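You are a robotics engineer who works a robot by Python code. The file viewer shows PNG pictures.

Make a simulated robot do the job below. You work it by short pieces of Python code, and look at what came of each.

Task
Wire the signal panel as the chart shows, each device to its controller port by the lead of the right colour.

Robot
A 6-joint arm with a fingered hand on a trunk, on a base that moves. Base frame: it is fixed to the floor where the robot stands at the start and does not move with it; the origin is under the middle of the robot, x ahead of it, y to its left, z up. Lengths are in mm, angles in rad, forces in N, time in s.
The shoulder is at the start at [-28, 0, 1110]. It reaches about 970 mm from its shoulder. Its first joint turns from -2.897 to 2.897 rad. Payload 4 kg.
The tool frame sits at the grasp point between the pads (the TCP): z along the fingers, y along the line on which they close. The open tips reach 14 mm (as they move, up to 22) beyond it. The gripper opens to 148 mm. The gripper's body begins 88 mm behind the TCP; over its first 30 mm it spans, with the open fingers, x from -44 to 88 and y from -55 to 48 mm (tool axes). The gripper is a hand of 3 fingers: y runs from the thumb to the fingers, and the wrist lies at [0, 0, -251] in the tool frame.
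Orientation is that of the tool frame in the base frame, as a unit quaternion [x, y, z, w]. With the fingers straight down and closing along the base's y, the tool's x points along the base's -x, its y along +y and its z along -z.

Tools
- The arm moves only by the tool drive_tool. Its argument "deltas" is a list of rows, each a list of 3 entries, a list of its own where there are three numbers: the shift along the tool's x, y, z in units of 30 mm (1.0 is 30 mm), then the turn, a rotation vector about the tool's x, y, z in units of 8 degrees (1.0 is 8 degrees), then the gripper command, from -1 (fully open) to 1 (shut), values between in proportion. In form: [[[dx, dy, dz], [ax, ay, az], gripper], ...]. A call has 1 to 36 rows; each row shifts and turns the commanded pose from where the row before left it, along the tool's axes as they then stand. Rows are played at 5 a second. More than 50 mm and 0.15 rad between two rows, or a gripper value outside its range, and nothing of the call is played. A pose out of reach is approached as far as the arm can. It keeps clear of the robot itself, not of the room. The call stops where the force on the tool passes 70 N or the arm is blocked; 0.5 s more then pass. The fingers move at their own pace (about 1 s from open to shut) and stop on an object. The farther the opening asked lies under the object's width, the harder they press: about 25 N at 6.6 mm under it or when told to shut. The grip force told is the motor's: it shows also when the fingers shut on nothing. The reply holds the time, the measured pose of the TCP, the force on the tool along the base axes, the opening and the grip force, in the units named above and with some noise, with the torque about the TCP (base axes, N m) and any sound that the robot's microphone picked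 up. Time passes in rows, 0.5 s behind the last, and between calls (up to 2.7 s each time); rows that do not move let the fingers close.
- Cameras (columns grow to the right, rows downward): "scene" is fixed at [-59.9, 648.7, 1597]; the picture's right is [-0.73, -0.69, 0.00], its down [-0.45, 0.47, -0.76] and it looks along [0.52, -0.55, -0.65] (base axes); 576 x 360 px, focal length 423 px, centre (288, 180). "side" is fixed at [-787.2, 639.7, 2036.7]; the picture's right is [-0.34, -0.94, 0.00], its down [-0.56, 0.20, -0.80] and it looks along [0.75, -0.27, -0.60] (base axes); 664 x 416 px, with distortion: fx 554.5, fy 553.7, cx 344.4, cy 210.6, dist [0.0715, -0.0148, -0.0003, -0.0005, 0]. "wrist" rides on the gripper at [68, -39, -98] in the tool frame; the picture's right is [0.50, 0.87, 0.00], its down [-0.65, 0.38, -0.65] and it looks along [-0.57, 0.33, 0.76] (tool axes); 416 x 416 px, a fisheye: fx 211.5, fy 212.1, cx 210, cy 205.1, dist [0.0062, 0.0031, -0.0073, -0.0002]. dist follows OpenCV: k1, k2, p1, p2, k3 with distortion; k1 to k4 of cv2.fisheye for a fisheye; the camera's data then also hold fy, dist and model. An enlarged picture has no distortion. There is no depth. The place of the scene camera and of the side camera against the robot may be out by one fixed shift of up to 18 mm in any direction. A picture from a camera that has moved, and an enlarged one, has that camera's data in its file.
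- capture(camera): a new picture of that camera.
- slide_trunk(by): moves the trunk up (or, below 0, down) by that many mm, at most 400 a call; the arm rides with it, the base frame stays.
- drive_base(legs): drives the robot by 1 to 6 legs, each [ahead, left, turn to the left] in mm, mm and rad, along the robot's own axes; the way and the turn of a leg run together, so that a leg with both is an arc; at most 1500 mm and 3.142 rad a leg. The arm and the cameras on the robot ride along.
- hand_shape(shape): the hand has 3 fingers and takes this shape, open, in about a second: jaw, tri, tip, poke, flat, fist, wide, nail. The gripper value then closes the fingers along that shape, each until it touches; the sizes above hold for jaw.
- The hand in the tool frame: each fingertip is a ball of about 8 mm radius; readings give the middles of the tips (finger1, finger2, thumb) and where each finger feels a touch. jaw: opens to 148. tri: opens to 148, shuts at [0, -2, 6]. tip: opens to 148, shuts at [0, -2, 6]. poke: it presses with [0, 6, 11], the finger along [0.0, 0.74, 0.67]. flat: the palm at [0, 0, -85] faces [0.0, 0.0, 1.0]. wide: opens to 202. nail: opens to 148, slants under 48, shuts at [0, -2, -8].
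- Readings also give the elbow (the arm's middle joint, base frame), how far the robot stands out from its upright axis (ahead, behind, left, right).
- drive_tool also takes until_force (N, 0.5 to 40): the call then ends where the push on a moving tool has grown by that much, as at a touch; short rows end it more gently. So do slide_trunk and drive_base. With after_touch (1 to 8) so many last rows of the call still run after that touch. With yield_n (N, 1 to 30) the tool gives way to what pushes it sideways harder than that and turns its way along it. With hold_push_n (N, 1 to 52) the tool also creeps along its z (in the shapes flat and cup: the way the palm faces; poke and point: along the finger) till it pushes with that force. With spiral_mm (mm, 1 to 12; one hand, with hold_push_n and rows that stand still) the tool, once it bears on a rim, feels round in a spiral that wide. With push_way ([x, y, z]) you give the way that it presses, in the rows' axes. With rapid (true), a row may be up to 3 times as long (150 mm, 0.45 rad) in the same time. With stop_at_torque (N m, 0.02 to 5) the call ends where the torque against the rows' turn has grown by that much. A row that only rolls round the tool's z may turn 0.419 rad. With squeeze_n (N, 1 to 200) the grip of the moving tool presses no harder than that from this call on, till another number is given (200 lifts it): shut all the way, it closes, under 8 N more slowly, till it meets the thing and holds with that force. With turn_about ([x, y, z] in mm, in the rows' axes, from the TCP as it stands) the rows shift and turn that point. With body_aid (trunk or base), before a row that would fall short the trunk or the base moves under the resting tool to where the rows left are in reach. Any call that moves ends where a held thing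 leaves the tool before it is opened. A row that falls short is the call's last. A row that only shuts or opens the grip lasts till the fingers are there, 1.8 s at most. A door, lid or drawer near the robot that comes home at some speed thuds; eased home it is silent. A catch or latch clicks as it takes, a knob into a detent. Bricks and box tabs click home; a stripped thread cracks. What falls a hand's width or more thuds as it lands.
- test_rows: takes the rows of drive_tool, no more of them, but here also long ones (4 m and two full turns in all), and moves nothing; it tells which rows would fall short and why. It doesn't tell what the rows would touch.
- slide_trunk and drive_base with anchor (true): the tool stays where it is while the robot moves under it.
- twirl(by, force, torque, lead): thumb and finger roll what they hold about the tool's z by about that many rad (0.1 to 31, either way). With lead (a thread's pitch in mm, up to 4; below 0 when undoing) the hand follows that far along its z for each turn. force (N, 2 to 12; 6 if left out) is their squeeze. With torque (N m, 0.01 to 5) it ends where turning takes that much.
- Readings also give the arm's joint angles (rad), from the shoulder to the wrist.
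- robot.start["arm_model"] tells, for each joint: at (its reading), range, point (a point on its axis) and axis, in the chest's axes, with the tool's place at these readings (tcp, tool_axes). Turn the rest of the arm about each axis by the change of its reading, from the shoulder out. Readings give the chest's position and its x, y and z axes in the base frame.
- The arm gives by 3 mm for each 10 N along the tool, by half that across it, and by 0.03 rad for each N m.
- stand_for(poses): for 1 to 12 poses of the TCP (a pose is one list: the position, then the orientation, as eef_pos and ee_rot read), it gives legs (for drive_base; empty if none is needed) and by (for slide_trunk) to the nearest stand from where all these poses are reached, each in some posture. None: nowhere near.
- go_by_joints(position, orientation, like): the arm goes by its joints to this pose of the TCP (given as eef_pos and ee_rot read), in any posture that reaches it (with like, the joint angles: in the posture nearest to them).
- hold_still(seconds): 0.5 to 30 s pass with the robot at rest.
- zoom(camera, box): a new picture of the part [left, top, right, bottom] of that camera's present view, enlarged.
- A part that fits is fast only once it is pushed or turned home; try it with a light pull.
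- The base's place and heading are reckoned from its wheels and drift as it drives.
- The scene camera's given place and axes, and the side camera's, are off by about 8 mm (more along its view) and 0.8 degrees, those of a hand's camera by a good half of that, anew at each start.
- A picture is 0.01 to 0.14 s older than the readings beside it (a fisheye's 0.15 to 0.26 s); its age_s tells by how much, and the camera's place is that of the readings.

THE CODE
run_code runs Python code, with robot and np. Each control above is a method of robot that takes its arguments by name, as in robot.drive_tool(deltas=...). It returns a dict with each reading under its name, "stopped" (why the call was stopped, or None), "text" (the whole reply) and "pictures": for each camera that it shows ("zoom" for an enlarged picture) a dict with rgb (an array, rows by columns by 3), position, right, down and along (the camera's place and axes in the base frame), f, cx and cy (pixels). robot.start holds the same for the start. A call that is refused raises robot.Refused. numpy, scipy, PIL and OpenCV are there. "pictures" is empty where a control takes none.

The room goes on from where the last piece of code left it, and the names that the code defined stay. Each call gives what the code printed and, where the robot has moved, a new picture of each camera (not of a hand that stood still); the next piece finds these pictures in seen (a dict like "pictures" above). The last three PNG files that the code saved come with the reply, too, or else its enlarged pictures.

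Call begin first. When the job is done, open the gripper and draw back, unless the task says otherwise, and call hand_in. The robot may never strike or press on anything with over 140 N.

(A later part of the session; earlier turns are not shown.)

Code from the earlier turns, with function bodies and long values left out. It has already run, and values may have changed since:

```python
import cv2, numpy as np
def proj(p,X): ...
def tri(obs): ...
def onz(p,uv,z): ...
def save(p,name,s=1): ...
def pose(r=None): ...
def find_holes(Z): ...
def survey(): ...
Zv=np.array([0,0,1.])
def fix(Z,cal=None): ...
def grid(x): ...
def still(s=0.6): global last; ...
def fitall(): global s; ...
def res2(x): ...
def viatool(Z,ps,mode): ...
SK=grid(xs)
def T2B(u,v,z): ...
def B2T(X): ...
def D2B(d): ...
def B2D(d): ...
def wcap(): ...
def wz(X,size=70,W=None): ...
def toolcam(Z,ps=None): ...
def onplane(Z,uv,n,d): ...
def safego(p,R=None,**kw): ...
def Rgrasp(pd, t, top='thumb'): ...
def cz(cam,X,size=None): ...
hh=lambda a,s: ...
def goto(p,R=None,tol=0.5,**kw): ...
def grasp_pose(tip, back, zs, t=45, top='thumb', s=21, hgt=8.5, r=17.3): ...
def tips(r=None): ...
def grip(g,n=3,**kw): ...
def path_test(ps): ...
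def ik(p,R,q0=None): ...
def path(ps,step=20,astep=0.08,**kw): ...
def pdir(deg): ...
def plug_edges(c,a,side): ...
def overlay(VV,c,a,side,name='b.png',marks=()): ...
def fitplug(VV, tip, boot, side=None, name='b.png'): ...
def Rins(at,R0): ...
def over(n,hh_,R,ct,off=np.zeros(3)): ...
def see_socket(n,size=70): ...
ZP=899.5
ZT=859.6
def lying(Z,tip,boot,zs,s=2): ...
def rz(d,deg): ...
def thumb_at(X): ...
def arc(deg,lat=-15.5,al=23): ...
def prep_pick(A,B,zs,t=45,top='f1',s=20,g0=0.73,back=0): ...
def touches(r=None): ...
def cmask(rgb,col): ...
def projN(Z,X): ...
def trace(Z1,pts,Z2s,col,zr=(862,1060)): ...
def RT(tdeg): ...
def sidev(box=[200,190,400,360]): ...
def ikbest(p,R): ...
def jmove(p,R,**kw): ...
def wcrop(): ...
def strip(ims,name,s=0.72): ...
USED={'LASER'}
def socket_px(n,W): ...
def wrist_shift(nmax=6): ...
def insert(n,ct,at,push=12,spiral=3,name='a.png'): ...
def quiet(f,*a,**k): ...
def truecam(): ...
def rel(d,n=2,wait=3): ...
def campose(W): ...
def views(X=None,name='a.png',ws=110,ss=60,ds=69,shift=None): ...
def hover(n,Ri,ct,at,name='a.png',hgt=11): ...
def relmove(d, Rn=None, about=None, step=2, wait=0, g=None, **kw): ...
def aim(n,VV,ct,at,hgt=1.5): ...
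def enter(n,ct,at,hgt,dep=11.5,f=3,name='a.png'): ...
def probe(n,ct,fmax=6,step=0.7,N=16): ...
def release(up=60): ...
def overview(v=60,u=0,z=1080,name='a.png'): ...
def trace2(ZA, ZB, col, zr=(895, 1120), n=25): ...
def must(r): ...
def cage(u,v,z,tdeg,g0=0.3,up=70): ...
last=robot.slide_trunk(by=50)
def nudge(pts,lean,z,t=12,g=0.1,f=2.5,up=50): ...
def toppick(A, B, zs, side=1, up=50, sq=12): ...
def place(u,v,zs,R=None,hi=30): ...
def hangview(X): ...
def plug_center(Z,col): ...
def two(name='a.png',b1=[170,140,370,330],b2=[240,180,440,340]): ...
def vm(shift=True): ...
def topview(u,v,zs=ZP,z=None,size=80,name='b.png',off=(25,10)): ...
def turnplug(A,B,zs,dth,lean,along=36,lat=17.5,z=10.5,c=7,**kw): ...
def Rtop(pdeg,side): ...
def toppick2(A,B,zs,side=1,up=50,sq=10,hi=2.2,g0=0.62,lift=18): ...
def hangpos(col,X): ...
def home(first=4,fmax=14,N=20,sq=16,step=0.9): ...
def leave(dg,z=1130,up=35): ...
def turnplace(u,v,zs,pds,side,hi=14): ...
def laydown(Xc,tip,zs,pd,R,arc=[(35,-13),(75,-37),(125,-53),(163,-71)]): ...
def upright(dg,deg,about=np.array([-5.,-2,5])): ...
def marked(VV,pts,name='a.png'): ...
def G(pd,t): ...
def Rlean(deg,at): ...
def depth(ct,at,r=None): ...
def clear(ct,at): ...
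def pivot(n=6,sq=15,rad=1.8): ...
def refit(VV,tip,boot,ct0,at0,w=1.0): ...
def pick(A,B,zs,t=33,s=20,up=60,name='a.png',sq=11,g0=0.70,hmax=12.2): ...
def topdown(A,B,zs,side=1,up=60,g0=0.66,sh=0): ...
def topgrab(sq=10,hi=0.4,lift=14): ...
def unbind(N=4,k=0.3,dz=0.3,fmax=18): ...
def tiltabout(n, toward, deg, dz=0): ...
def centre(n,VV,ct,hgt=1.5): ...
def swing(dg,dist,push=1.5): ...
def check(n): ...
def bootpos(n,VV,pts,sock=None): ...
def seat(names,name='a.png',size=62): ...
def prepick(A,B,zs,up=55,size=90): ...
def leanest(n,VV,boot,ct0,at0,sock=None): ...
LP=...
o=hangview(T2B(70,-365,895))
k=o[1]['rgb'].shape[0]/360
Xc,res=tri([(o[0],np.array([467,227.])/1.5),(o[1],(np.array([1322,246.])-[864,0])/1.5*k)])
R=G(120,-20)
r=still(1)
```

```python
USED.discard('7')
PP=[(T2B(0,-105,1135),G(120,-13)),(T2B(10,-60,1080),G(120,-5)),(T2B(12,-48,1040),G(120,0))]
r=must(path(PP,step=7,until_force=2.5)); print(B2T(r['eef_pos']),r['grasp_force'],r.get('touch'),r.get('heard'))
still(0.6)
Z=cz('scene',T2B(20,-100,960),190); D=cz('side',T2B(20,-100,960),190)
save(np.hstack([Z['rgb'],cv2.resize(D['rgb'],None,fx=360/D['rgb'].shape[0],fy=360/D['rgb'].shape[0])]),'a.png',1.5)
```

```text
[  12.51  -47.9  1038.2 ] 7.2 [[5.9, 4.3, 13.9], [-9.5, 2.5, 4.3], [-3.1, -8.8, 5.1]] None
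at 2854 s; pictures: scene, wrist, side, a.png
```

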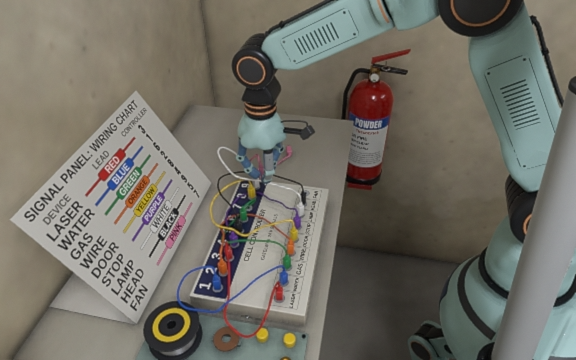

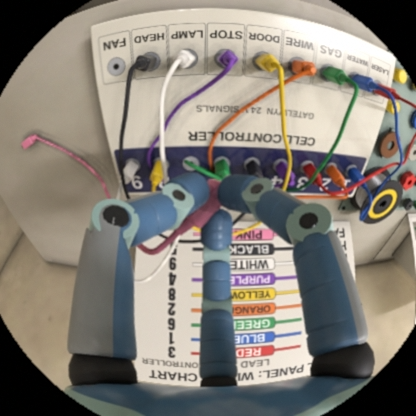

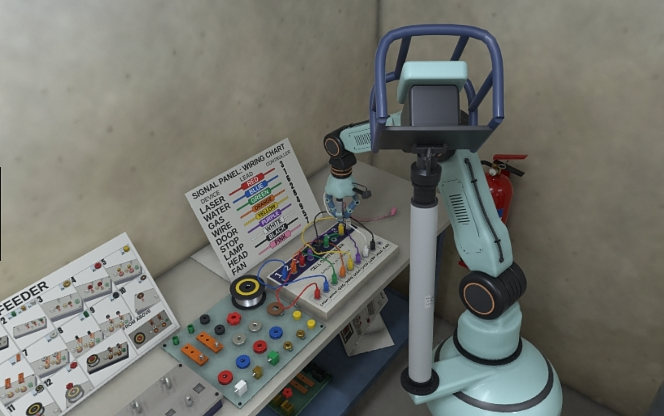

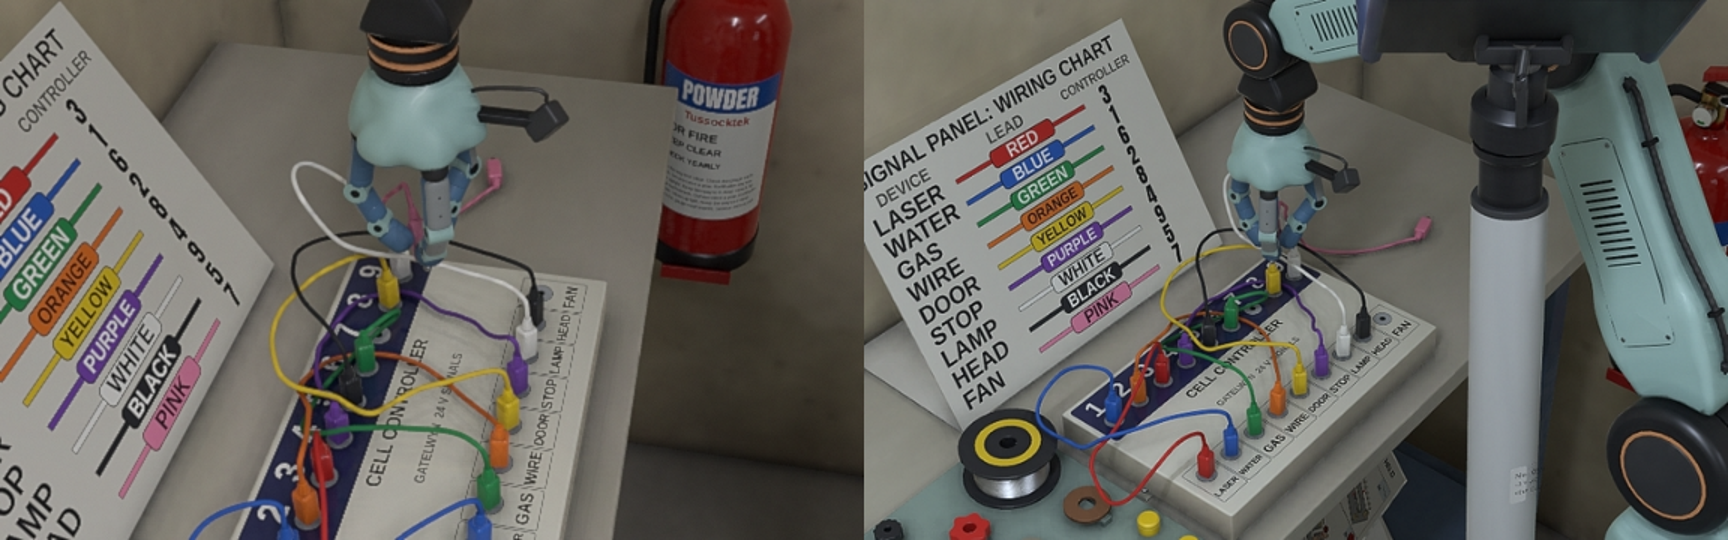

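```python
pivot(6,14,rad=3.0)
VV=vm()
```

```text
1.0 w 12.5 F 9.5 tips [[7.5, 4.2, 5.0], [-12.1, 9.0, 5.0], [-0.2, -13.5, 5.2]] touch [[5.4, 4.4, 13.6], [-10.2, 2.7, 4.6], [-3.1, -8.7, 4.6]] wf [0.07, 0.08, -0.03]
1.0 w 11.4 F 9.9 tips [[2.4, 2.0, 2.5], [-11.9, 8.3, 4.8], [-0.1, -14.3, 5.3]] touch [[0.6, 1.1, 11.1], [-9.7, 3.6, 5.2], [-2.6, -9.1, 5.0]] wf [-0.01, -0.2, -0.28]
1.0 w 10.1 F 9.6 tips [[1.1, 0.9, 1.7], [-12.3, 8.0, 5.8], [-0.3, -13.5, 5.4]] touch [[-0.9, -0.2, 9.4], [-9.5, 3.1, 5.6], [-3.0, -8.3, 6.4]] wf [-0.08, 0.01, -0.18]
wrist shift [ 1.14 -1.09  0.48] ['FAN'] res 0.0
marks [[[227, 180], [479, 474]], [[963, 372], [765, 295]], [[1555, 370], [1378, 259]]]
at 2861 s; pictures: scene, wrist, side, b.png, a.png
```

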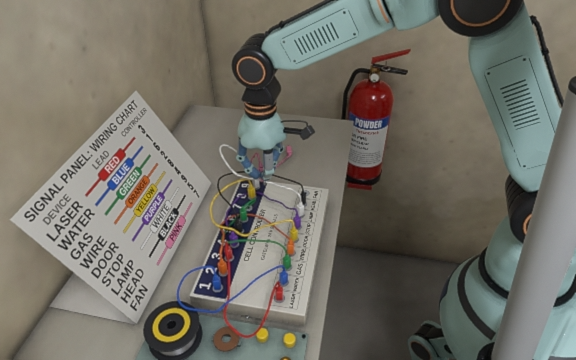

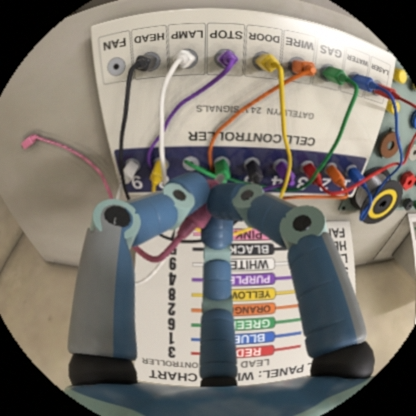

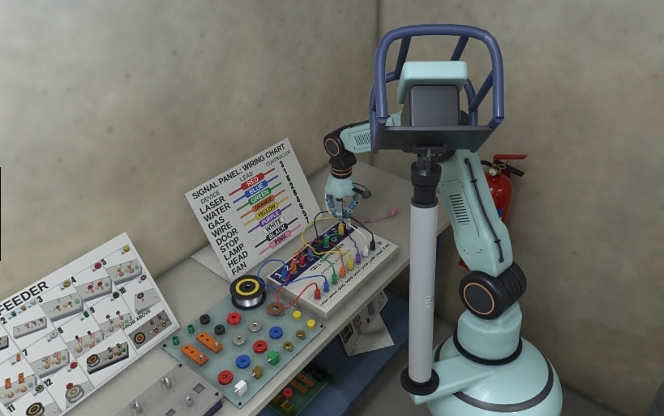

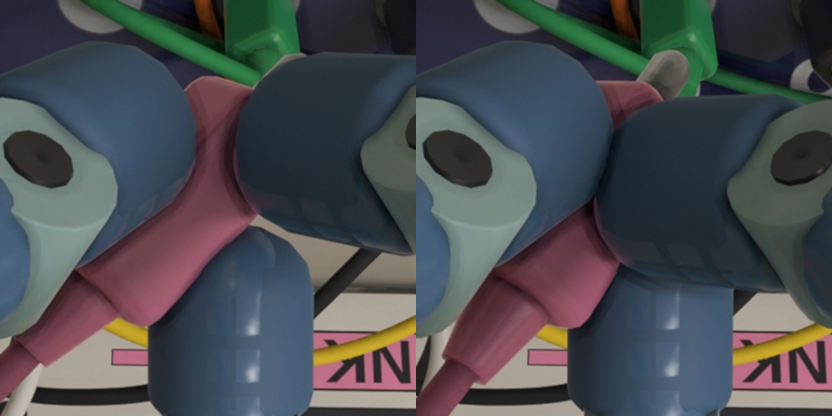

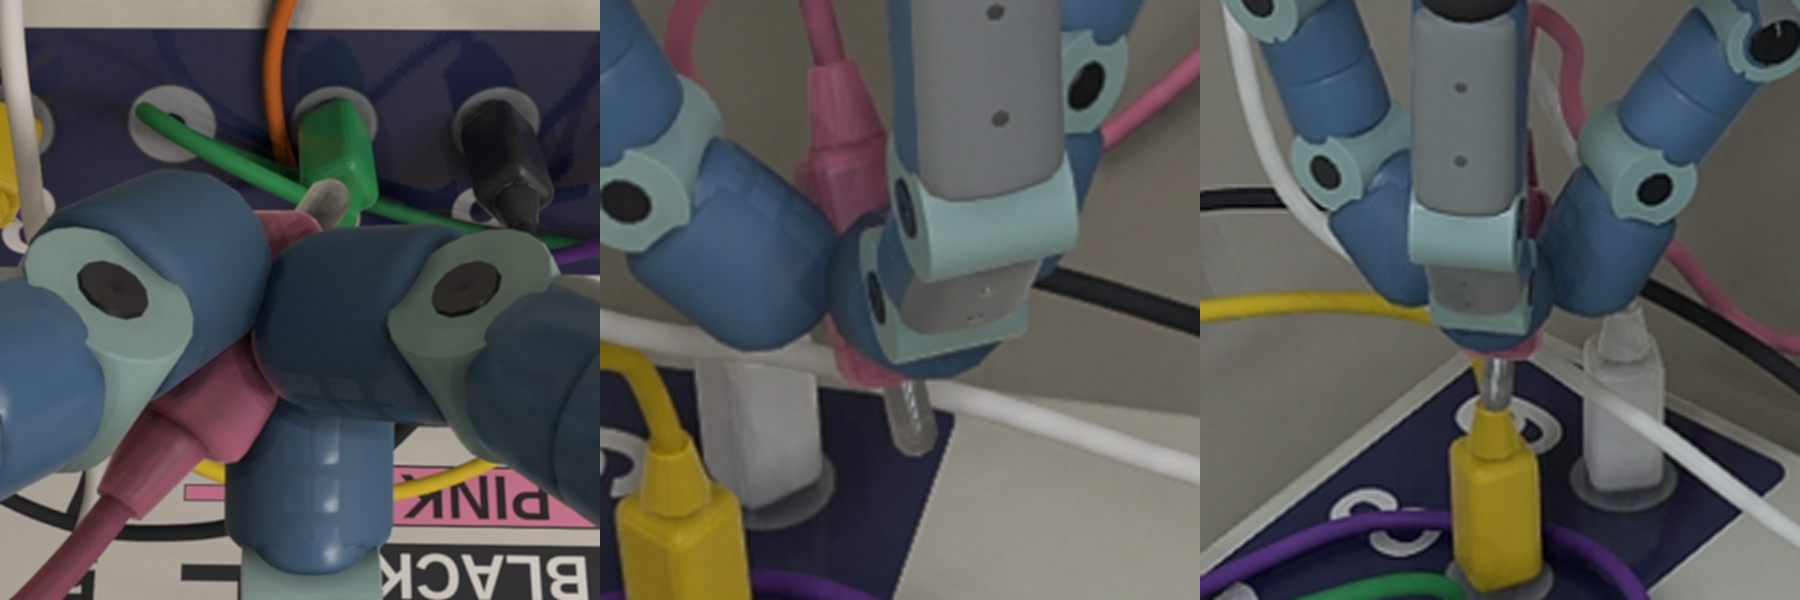

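```python
ct,at=fitplug(VV,[(333,194),(914,437),(1496,397)],[(120,503),(830,64)],name=None)
W=wcap(); W['position']=W['position']+wrist_shift()
X=SK['7']+Zv*22
V2=views(X,None,shift=wrist_shift(),ws=90); marked(V2,[SK['7']+Zv*z for z in (0,30,40)])
```

```text
tip(tool) [ 4.57  2.63 28.04] axis(tool) [0.54 0.28 0.79] alpha 37.5 | tip(table) [   8.93  -45.61 1010.17] axis [-0.32  0.51 -0.8 ] res 1.07
wrist shift [ 1.15 -1.09  0.48] ['FAN'] res 0.0
wrist shift [ 1.13 -1.08  0.47] ['FAN'] res 0.0
at 2861 s; pictures: a.png
```

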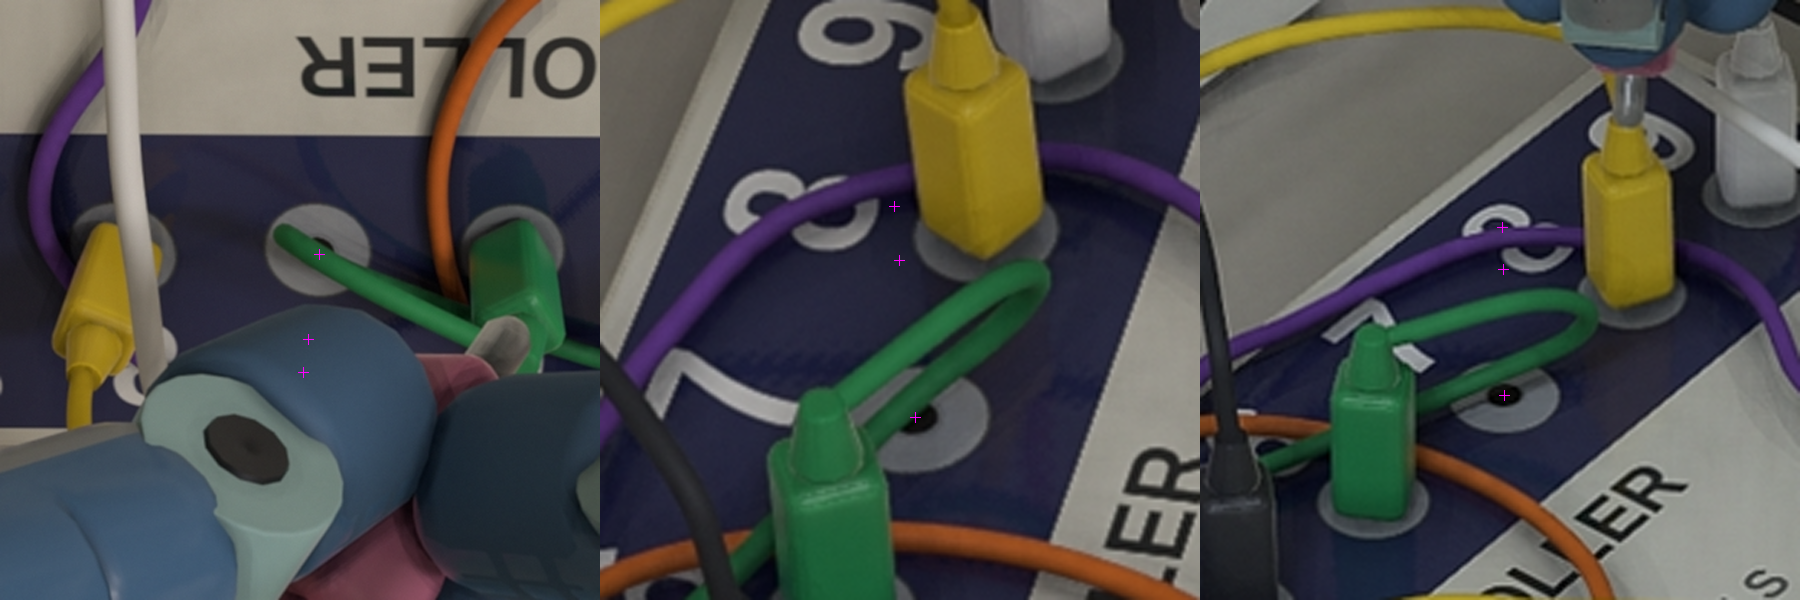

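```python
def tri3(VV,pts):
    X,res=tri([(VV[int(q[0]//600)],np.array([q[0]%600,q[1]],float)) for q in pts]); return B2D(X-SK['7']).round(1),res
print('apex',tri3(V2,[(283,235),(1042,275),(1592,314)]))
# curves: sample in the wrist view, match to scene polyline
def curve(Zw,pw,Zs,ps_):
    ps_=np.array(ps_,float); S=np.vstack([np.linspace(ps_[i],ps_[i+1],30) for i in range(len(ps_)-1)])
    for q in pw:
        best=None
        for h in np.arange(0,70,0.5):
            X=onz(Zw,np.array(q,float),ZP+h); d=np.linalg.norm(S-proj(Zs,X),axis=1).min()
            if best is None or d<best[0]: best=(d,X)
        print(q,B2D(best[1]-SK['7']).round(1),round(best[0],1))
print('upper'); curve(V2[0],[(300,247),(330,268),(370,291),(420,316),(470,336)],V2[1],[(236,392),(280,358),(340,312),(390,280),(425,268)])
print('lower'); curve(V2[0],[(330,266),(370,285),(420,300),(460,316)],V2[1],[(440,290),(410,330),(350,380),(280,438),(160,530),(110,590)])
```

```text
apex (array([-18.9,  -3.2,  27.1]), [0.32, 0.32, 0.41])
upper
(300, 247) [-18.9  -0.1  30.6] 11.7
(330, 268) [-18.2   5.3  36.1] 0.3
(370, 291) [-16.5  12.   40.6] 0.3
(420, 316) [-13.1  20.2  42.6] 0.6
(470, 336) [-11.5  28.5  46.1] 0.6
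lower
(330, 266) [2.6 1.9 0.1] 2.8
(370, 285) [6.9 9.7 0.1] 3.7
(420, 300) [ 6.5 19.7  6.1] 0.5
(460, 316) [ 7.6 27.5 10.1] 0.6
at 2861 s; pictures: none, as the robot has not moved
```

```python
sidepl=[(392,322),(375,342),(340,358),(280,382),(220,403),(130,440),(70,467)]
print('lower wrist/side'); curve(V2[0],[(300,246),(315,256),(330,266),(350,276),(370,285),(420,300),(460,316)],V2[2],sidepl)
print('lower scene/side'); curve(V2[1],[(435,298),(410,330),(380,355),(350,380),(315,410),(280,438)],V2[2],sidepl)
```

```text
lower wrist/side
(300, 246) [-9.5 -2.1 13.6] 0.5
(315, 256) [-6.   0.3 11.1] 0.8
(330, 266) [-2.1  2.7  8.1] 0.5
(350, 276) [0.9 6.3 6.6] 0.5
(370, 285) [ 3.5 10.   5.6] 0.7
(420, 300) [ 5.9 19.7  7.1] 0.7
(460, 316) [10.8 27.6  5.1] 0.4
lower scene/side
(435, 298) [-18.1  -2.1  24.1] 0.5
(410, 330) [-14.7  -0.4  19.1] 0.2
(380, 355) [-11.    2.2  16.1] 0.4
(350, 380) [-7.7  6.2 14.6] 0.6
(315, 410) [-3.7 10.3 12.1] 0.1
(280, 438) [ 0.2 14.5 10.1] 0.5
at 2861 s; pictures: none, as the robot has not moved
```

```python
for dg in (133,145,155,165,175):
    Ri=G(dg,-25); p=over('7',0,Ri,ct)
    q=ikbest(p,Ri); tp=np.array(last['fingertips'])
    print(dg,q,[B2D(p+Ri@t-SK['7']).round(0) for t in tp], 'cam',B2D(p+Ri@np.array([68,-39,-98])-SK['7']).round(0))
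print(last['joints'] if 'joints' in last else [k for k in last])
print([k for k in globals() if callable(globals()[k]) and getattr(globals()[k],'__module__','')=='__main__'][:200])
```

```text
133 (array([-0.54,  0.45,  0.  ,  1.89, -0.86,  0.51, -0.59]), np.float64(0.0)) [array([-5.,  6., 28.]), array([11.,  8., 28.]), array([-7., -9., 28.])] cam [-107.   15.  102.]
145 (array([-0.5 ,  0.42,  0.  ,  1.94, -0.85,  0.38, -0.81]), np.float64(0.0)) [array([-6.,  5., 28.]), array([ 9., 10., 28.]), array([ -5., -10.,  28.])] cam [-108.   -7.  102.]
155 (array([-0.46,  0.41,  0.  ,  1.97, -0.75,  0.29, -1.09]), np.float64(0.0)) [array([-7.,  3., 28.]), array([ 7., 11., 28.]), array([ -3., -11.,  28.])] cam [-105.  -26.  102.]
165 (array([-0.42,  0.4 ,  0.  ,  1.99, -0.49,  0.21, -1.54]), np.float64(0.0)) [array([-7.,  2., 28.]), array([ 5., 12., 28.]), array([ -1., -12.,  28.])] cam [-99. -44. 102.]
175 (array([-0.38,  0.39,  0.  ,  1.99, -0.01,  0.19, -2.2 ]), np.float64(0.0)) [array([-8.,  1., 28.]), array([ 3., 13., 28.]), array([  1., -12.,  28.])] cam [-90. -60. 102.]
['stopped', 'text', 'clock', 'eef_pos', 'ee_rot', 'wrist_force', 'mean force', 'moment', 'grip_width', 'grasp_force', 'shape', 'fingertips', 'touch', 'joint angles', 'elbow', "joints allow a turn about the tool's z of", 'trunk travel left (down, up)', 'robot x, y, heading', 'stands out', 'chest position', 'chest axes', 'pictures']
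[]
at 2861 s; pictures: none, as the robot has not moved
```

```python
Ri=G(146,-25)
off=lambda u,v: D2B(np.array([u,v,0.])) if True else None
```

```text
at 2861 s; pictures: none, as the robot has not moved
```

```python
def of(u,v): return D2B(np.array([u,v,0.]))
PP=[(over('7',105,G(140,-18),ct,of(-25,35)),G(140,-18)),(over('7',80,Ri,ct,of(-5,28)),Ri),(over('7',58,Ri,ct,of(6,14)),Ri),(over('7',50,Ri,ct,of(10,0)),Ri)]
r=path(PP,step=5,astep=0.05,until_force=2.0); print(B2T(r['eef_pos']),r['grasp_force'],r.get('touch'),r.get('heard'))
r=still(0.6); print(B2D(np.array(r['mean force'])))
def wide(X,ws=150,name='a.png'):
    sh=wrist_shift(); W=wcap(); Zw=wz(X,ws,W); Z=cz('scene',X,110); D=cz('side',X,100)
    def sq(Z,X):
        im=Z['rgb']; H,Wd=im.shape[:2]; u,v=proj(Z,X); l=int(np.clip(u-H/2,0,Wd-H)); return cv2.resize(im[:,l:l+H],(600,600),interpolation=cv2.INTER_CUBIC)
    save(np.hstack([cv2.resize(Zw['rgb'],(600,600),interpolation=cv2.INTER_CUBIC),sq(Z,X),sq(D,X)]),name)
wide(SK['7']+Zv*55,name='b.png')
VV=views(SK['7']+Zv*40,None,shift=wrist_shift(),ws=130); p,R=VV[0]['ps']; marked(VV,[SK['7'],p+R@ct,p+R@(ct-47.5*at)])
```

```text
[ 66.97 -73.16 981.5 ] 9.8 [[-3.1, 1.8, 10.7], [-8.7, 3.5, 5.8], [-2.2, -7.7, 6.2]] None
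[-0.09  0.19  0.02]
wrist shift [0. 0. 0.] [] res None
wrist shift [0. 0. 0.] [] res None
at 2868 s; pictures: scene, wrist, side, b.png, a.png
```

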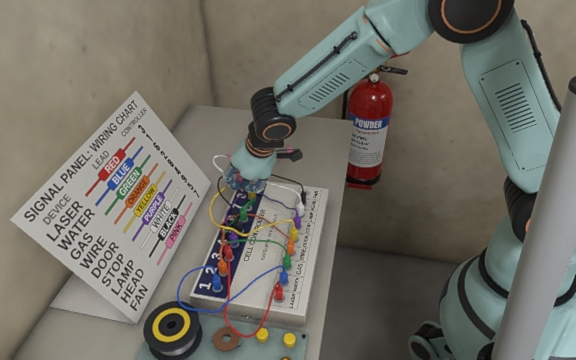

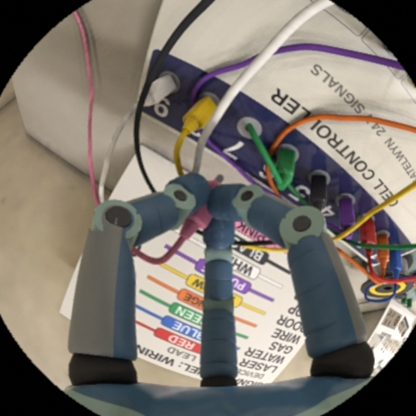

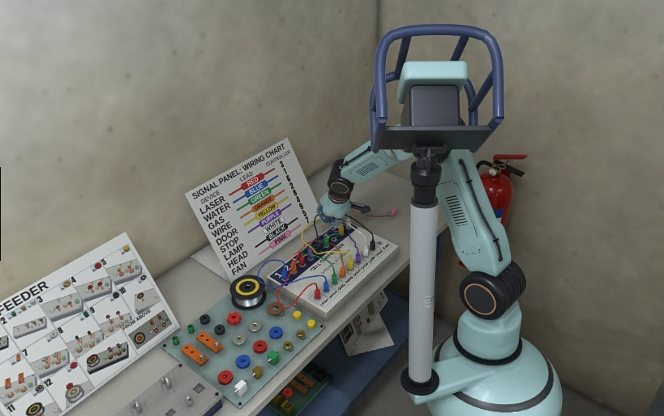

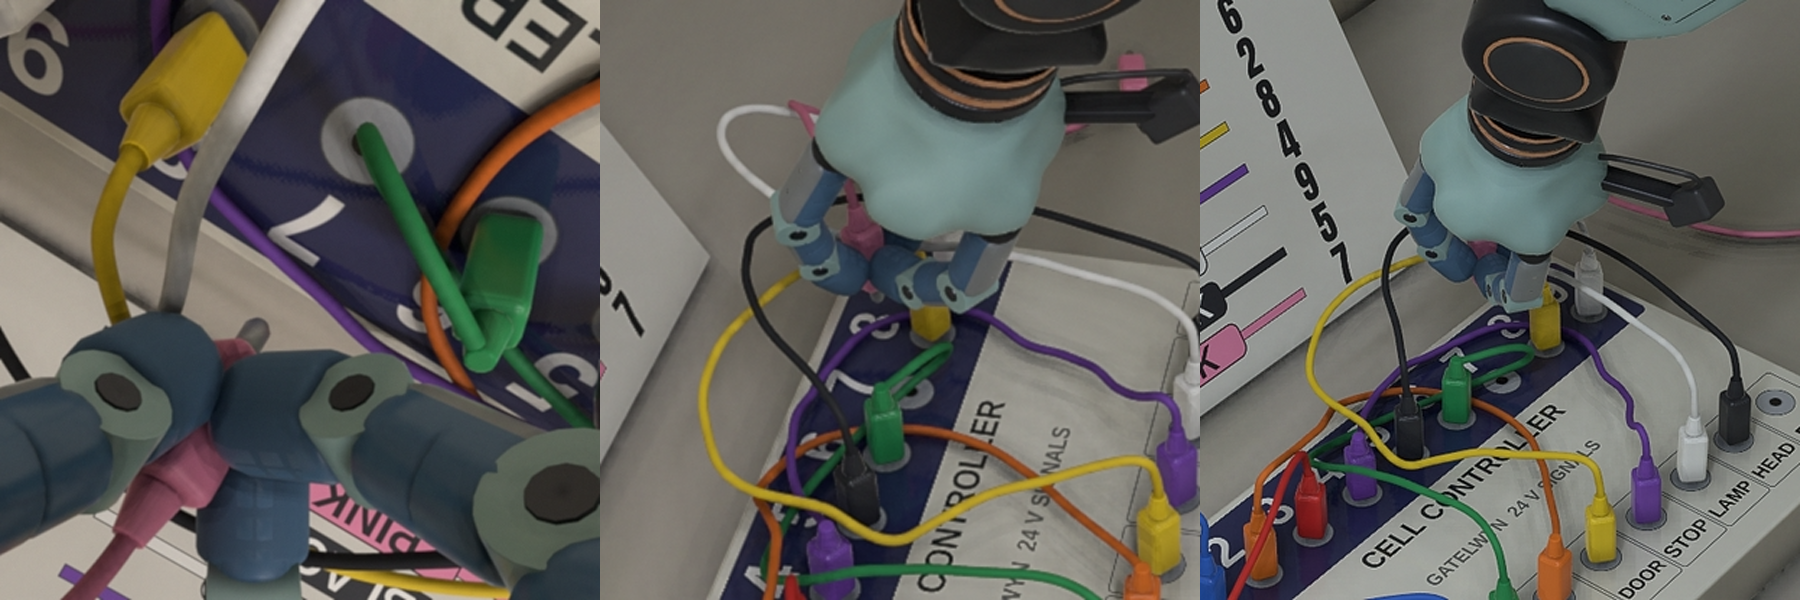

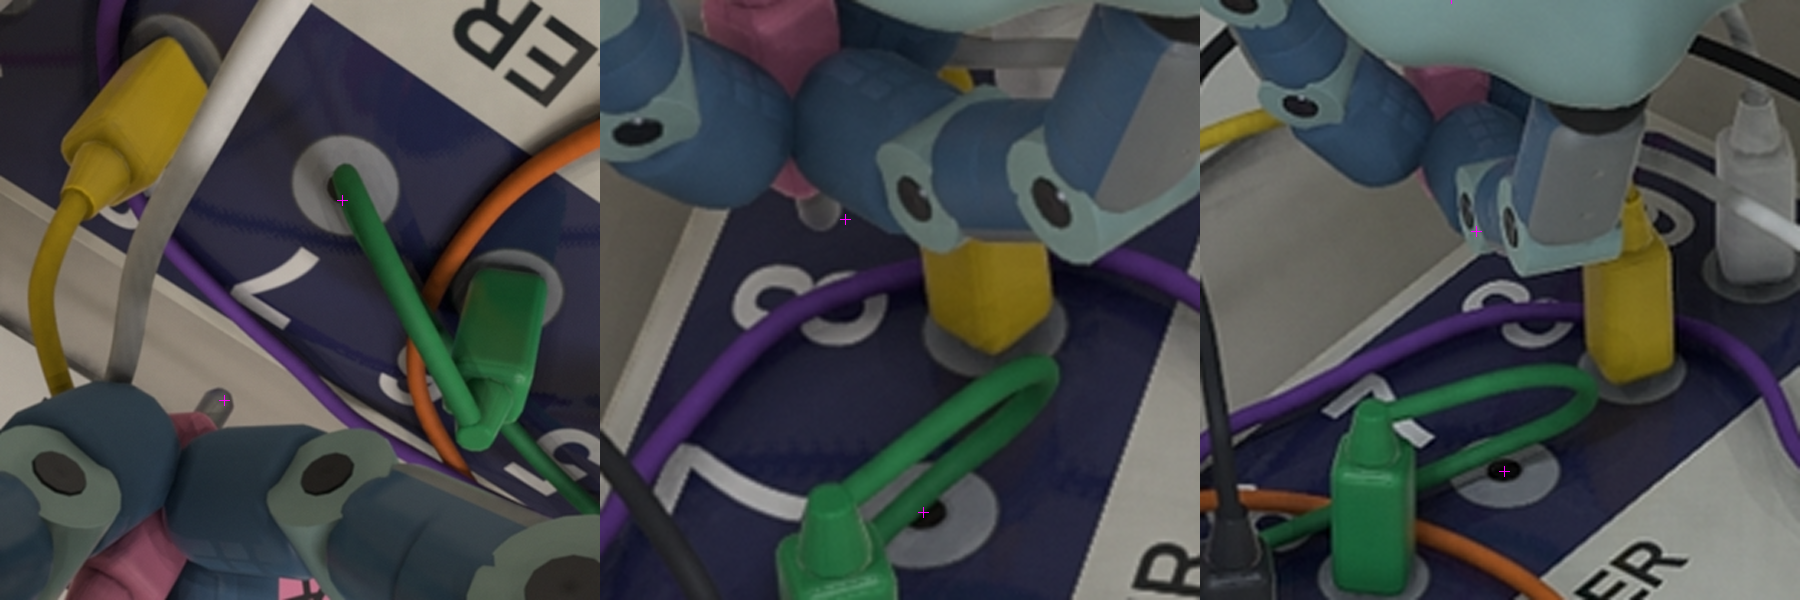

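```python
ct=ct+np.array([-1.2,-1.0,0.3]) if False else ct
ct,at=refit(VV,[(220,404),(819,210)],[],ct,at,w=0.3) if False else (ct,at)
r=path([(over('7',36,Ri,ct,of(11,-3)),Ri),(over('7',22,Ri,ct,of(11,-3)),Ri)],step=3,until_force=2.0); print(B2T(r['eef_pos']),r['grasp_force'],r.get('touch'),r.get('heard'))
r=still(0.6); print(B2D(np.array(r['mean force'])))
wide(SK['7']+Zv*45,name='b.png')
VV=views(None,None,ws=130); p,R=VV[0]['ps']; marked(VV,[SK['7'],p+R@ct,p+R@(ct-47.5*at)])
print('marks',[[(np.round(proj(Z,X))+[600*i,0]).astype(int).tolist() for X in (SK['7'],p+R@ct,p+R@(ct-47.5*at))] for i,Z in enumerate(VV)])
```

```text
[ 67.66 -75.98 951.4 ] 10.0 [[-3.2, 2.6, 9.2], [-8.8, 3.7, 5.4], [-2.1, -7.8, 5.6]] None
[-0.26  0.3   0.37]
wrist shift [0. 0. 0.] [] res None
marks [[[418, 97], [326, 215], [149, 471]], [[966, 541], [898, 392], [815, 106]], [[1526, 499], [1499, 372], [1475, 143]]]
at 2871 s; pictures: scene, wrist, side, b.png, a.png
```

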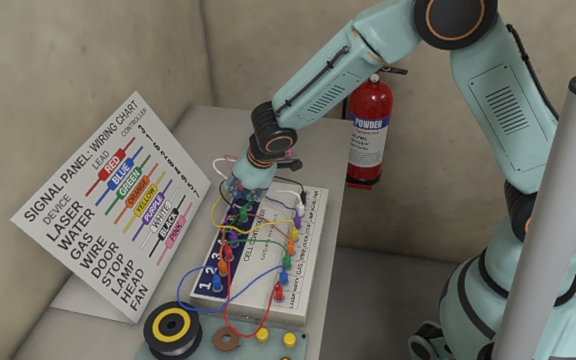

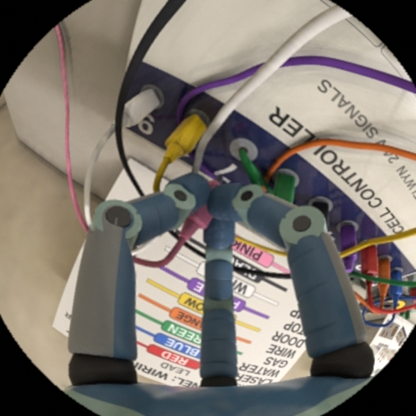

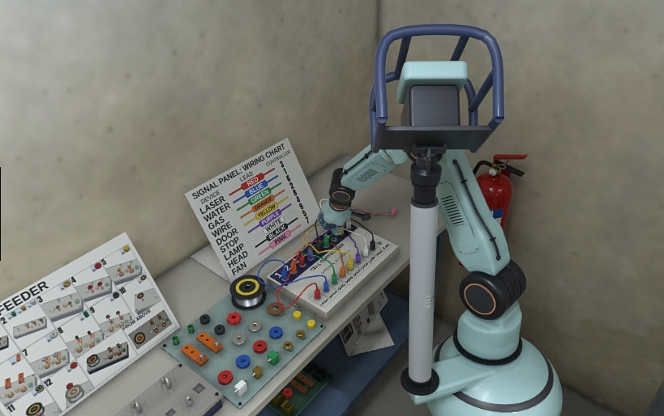

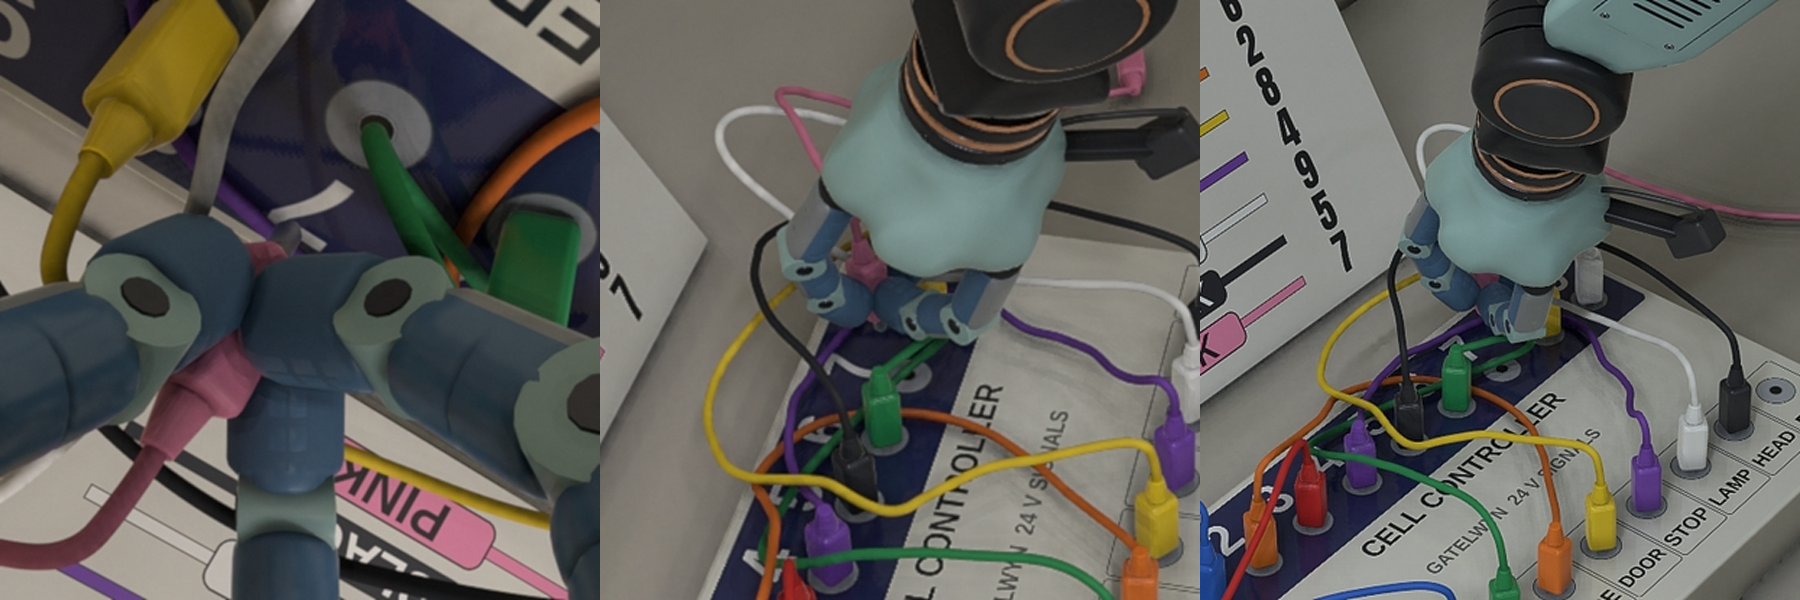

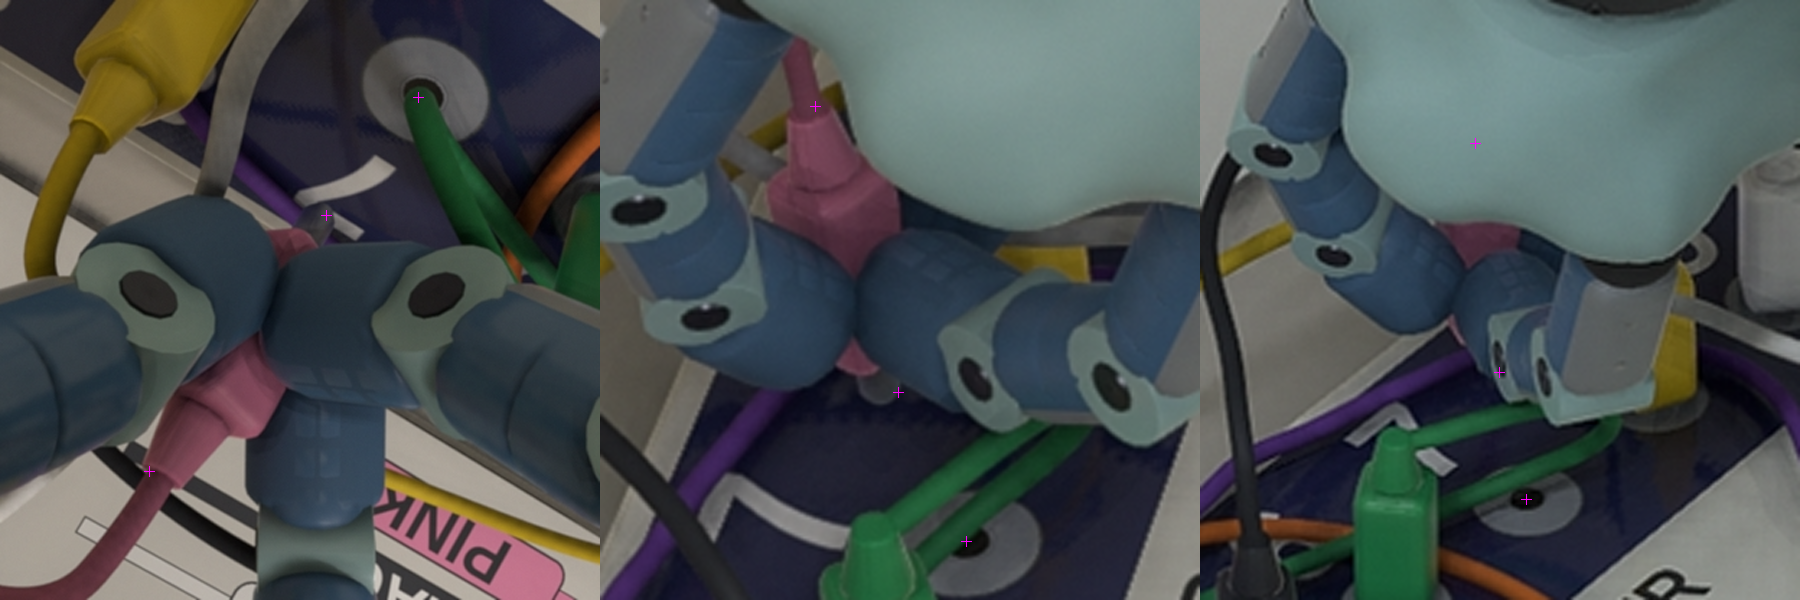

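```python
ct,at=refit(VV,[(319,220),(878,386)],[(160,477),(810,118)],ct,at,w=0.5)
r=path([(over('7',14,Ri,ct,of(12,-3)),Ri),(over('7',7,Ri,ct,of(0,0)),Ri)],step=2,until_force=2.0); print(B2T(r['eef_pos']),r['grasp_force'],r.get('touch'),r.get('heard'))
r=still(0.6); print(B2D(np.array(r['mean force'])))
wide(SK['7']+Zv*35,name='b.png')
def look7():
    VV=views(None,None,ws=120); p,R=VV[0]['ps']; marked(VV,[SK['7'],p+R@ct,p+R@(ct-47.5*at)])
    print('tip-socket',B2D(p+R@ct-SK['7']),'marks',[[(np.round(proj(Z,X))+[600*i,0]).astype(int).tolist() for X in (SK['7'],p+R@ct,p+R@(ct-47.5*at))] for i,Z in enumerate(VV)]); return VV
VV=look7()
```

```text
tip(tool) [ 2.33  2.66 29.69] axis [0.49 0.25 0.83] alpha 33.5 | tip(table) [ 74.55 -80.39 922.21] axis [-0.14  0.06 -0.99] res 0.7
[ 56.03 -71.16 937.5 ] 9.8 [[-2.7, 3.2, 9.3], [-8.2, 3.7, 6.1], [-2.0, -7.8, 6.3]] None
[ 0.21 -0.    0.27]
wrist shift [-0.71  0.39 -0.68] ['7'] res 0.0
tip-socket [ 0.46 -0.93  9.25] marks [[[348, 171], [320, 212], [148, 493]], [[886, 443], [880, 390], [813, 119]], [[1489, 409], [1490, 367], [1469, 148]]]
at 2874 s; pictures: scene, wrist, side, b.png, a.png
```

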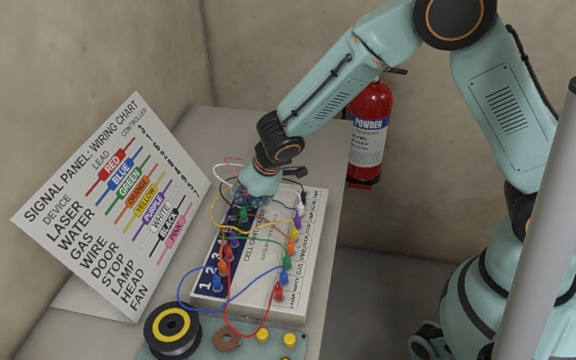

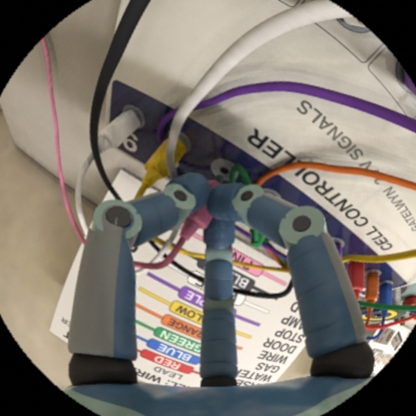

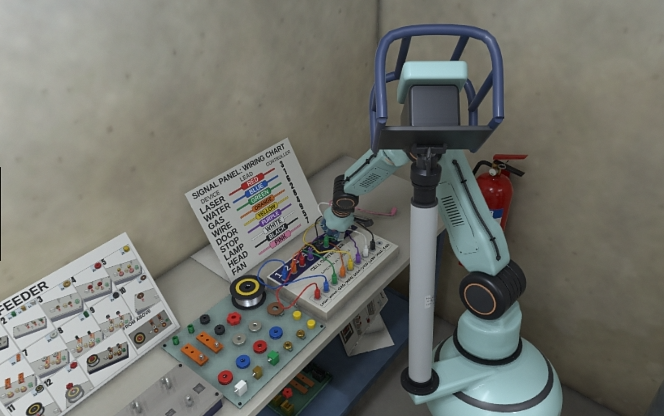

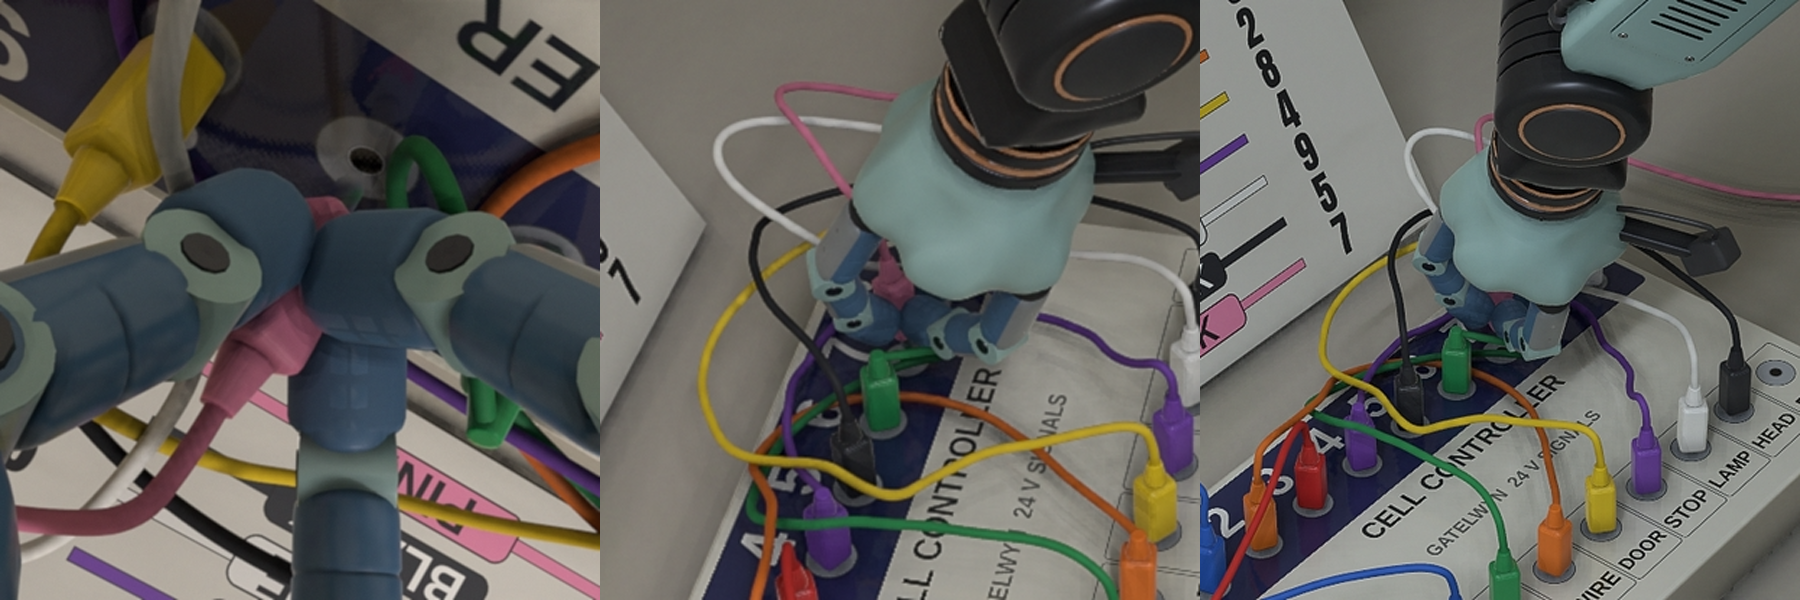

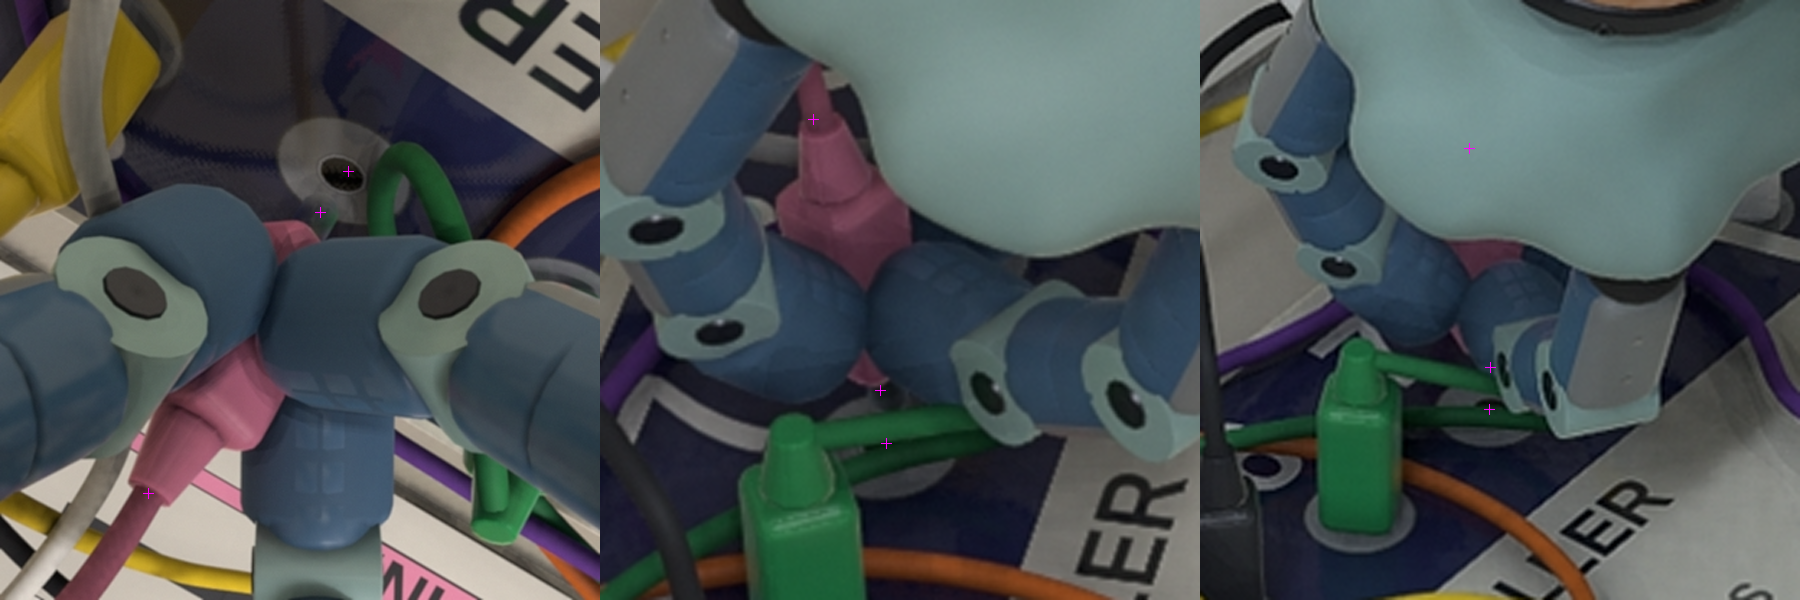

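```python
W=wcap(); p,R=campose(W); Zw=wz(SK['7']+Zv*5,40,W)
im=cv2.convertScaleAbs(Zw['rgb'],alpha=2.2,beta=0)
for X,c in ((SK['7'],(255,255,0)),(p+R@ct,(0,255,0))):
    cv2.drawMarker(im,tuple(np.round(proj(Zw,X)).astype(int).tolist()),c,cv2.MARKER_CROSS,9,1); print(proj(Zw,X)*2+.5)
save(im,'b.png',2)
```

```text
[453.61 345.92]
[366.28 474.63]
at 2874 s; pictures: b.png
```

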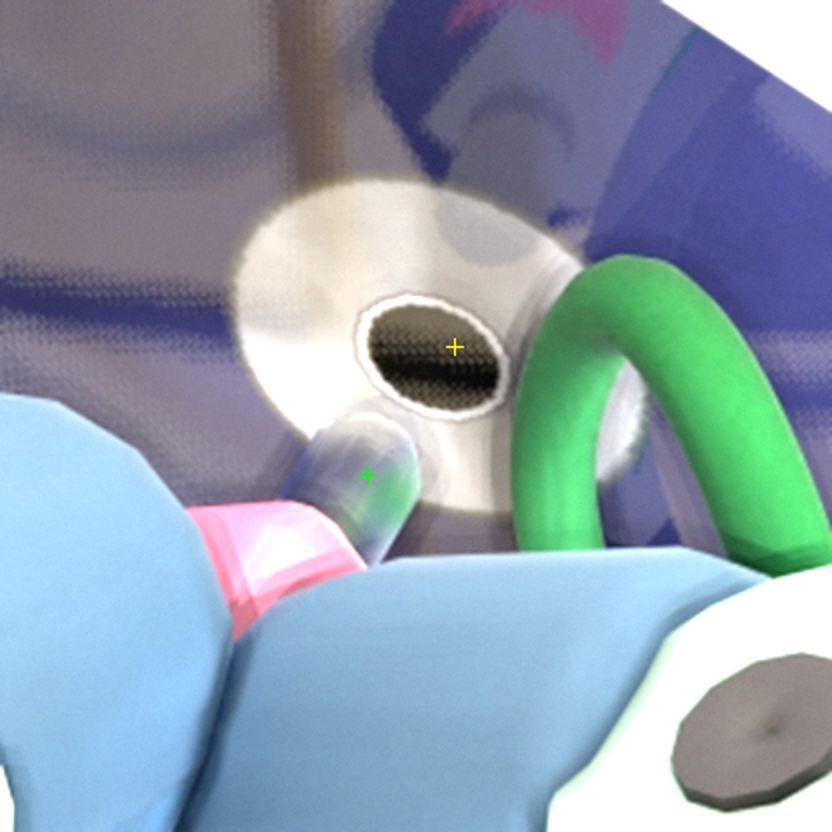

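```python
VV=views(None,None,shift=wrist_shift(),ws=120)
hg=centre('7',VV,ct); print(hg)
VV=enter('7',ct,at,hg,dep=6,f=2.5)
```

```text
wrist shift [-0.71  0.4  -0.67] ['7'] res 0.0
wrist shift [0. 0. 0.] [] res None
tip-socket [-0.28 -0.13  4.08]
1.5783944965407954
STOPPED: stopped in row 8: the force on the tool changed by as much as was asked; the commanded pose now lies on the row's line, as far along as the tool got
wrist shift [0. 0. 0.] [] res None
tip-socket [-1.43  0.34  1.19] force [ 0.47 -0.   -0.16] None None 9.6 [[-4.2, 2.0, 9.0], [-9.3, 5.0, 5.7], [-2.2, -7.7, 4.9]]
at 2878 s; pictures: scene, wrist, side, a.png
```

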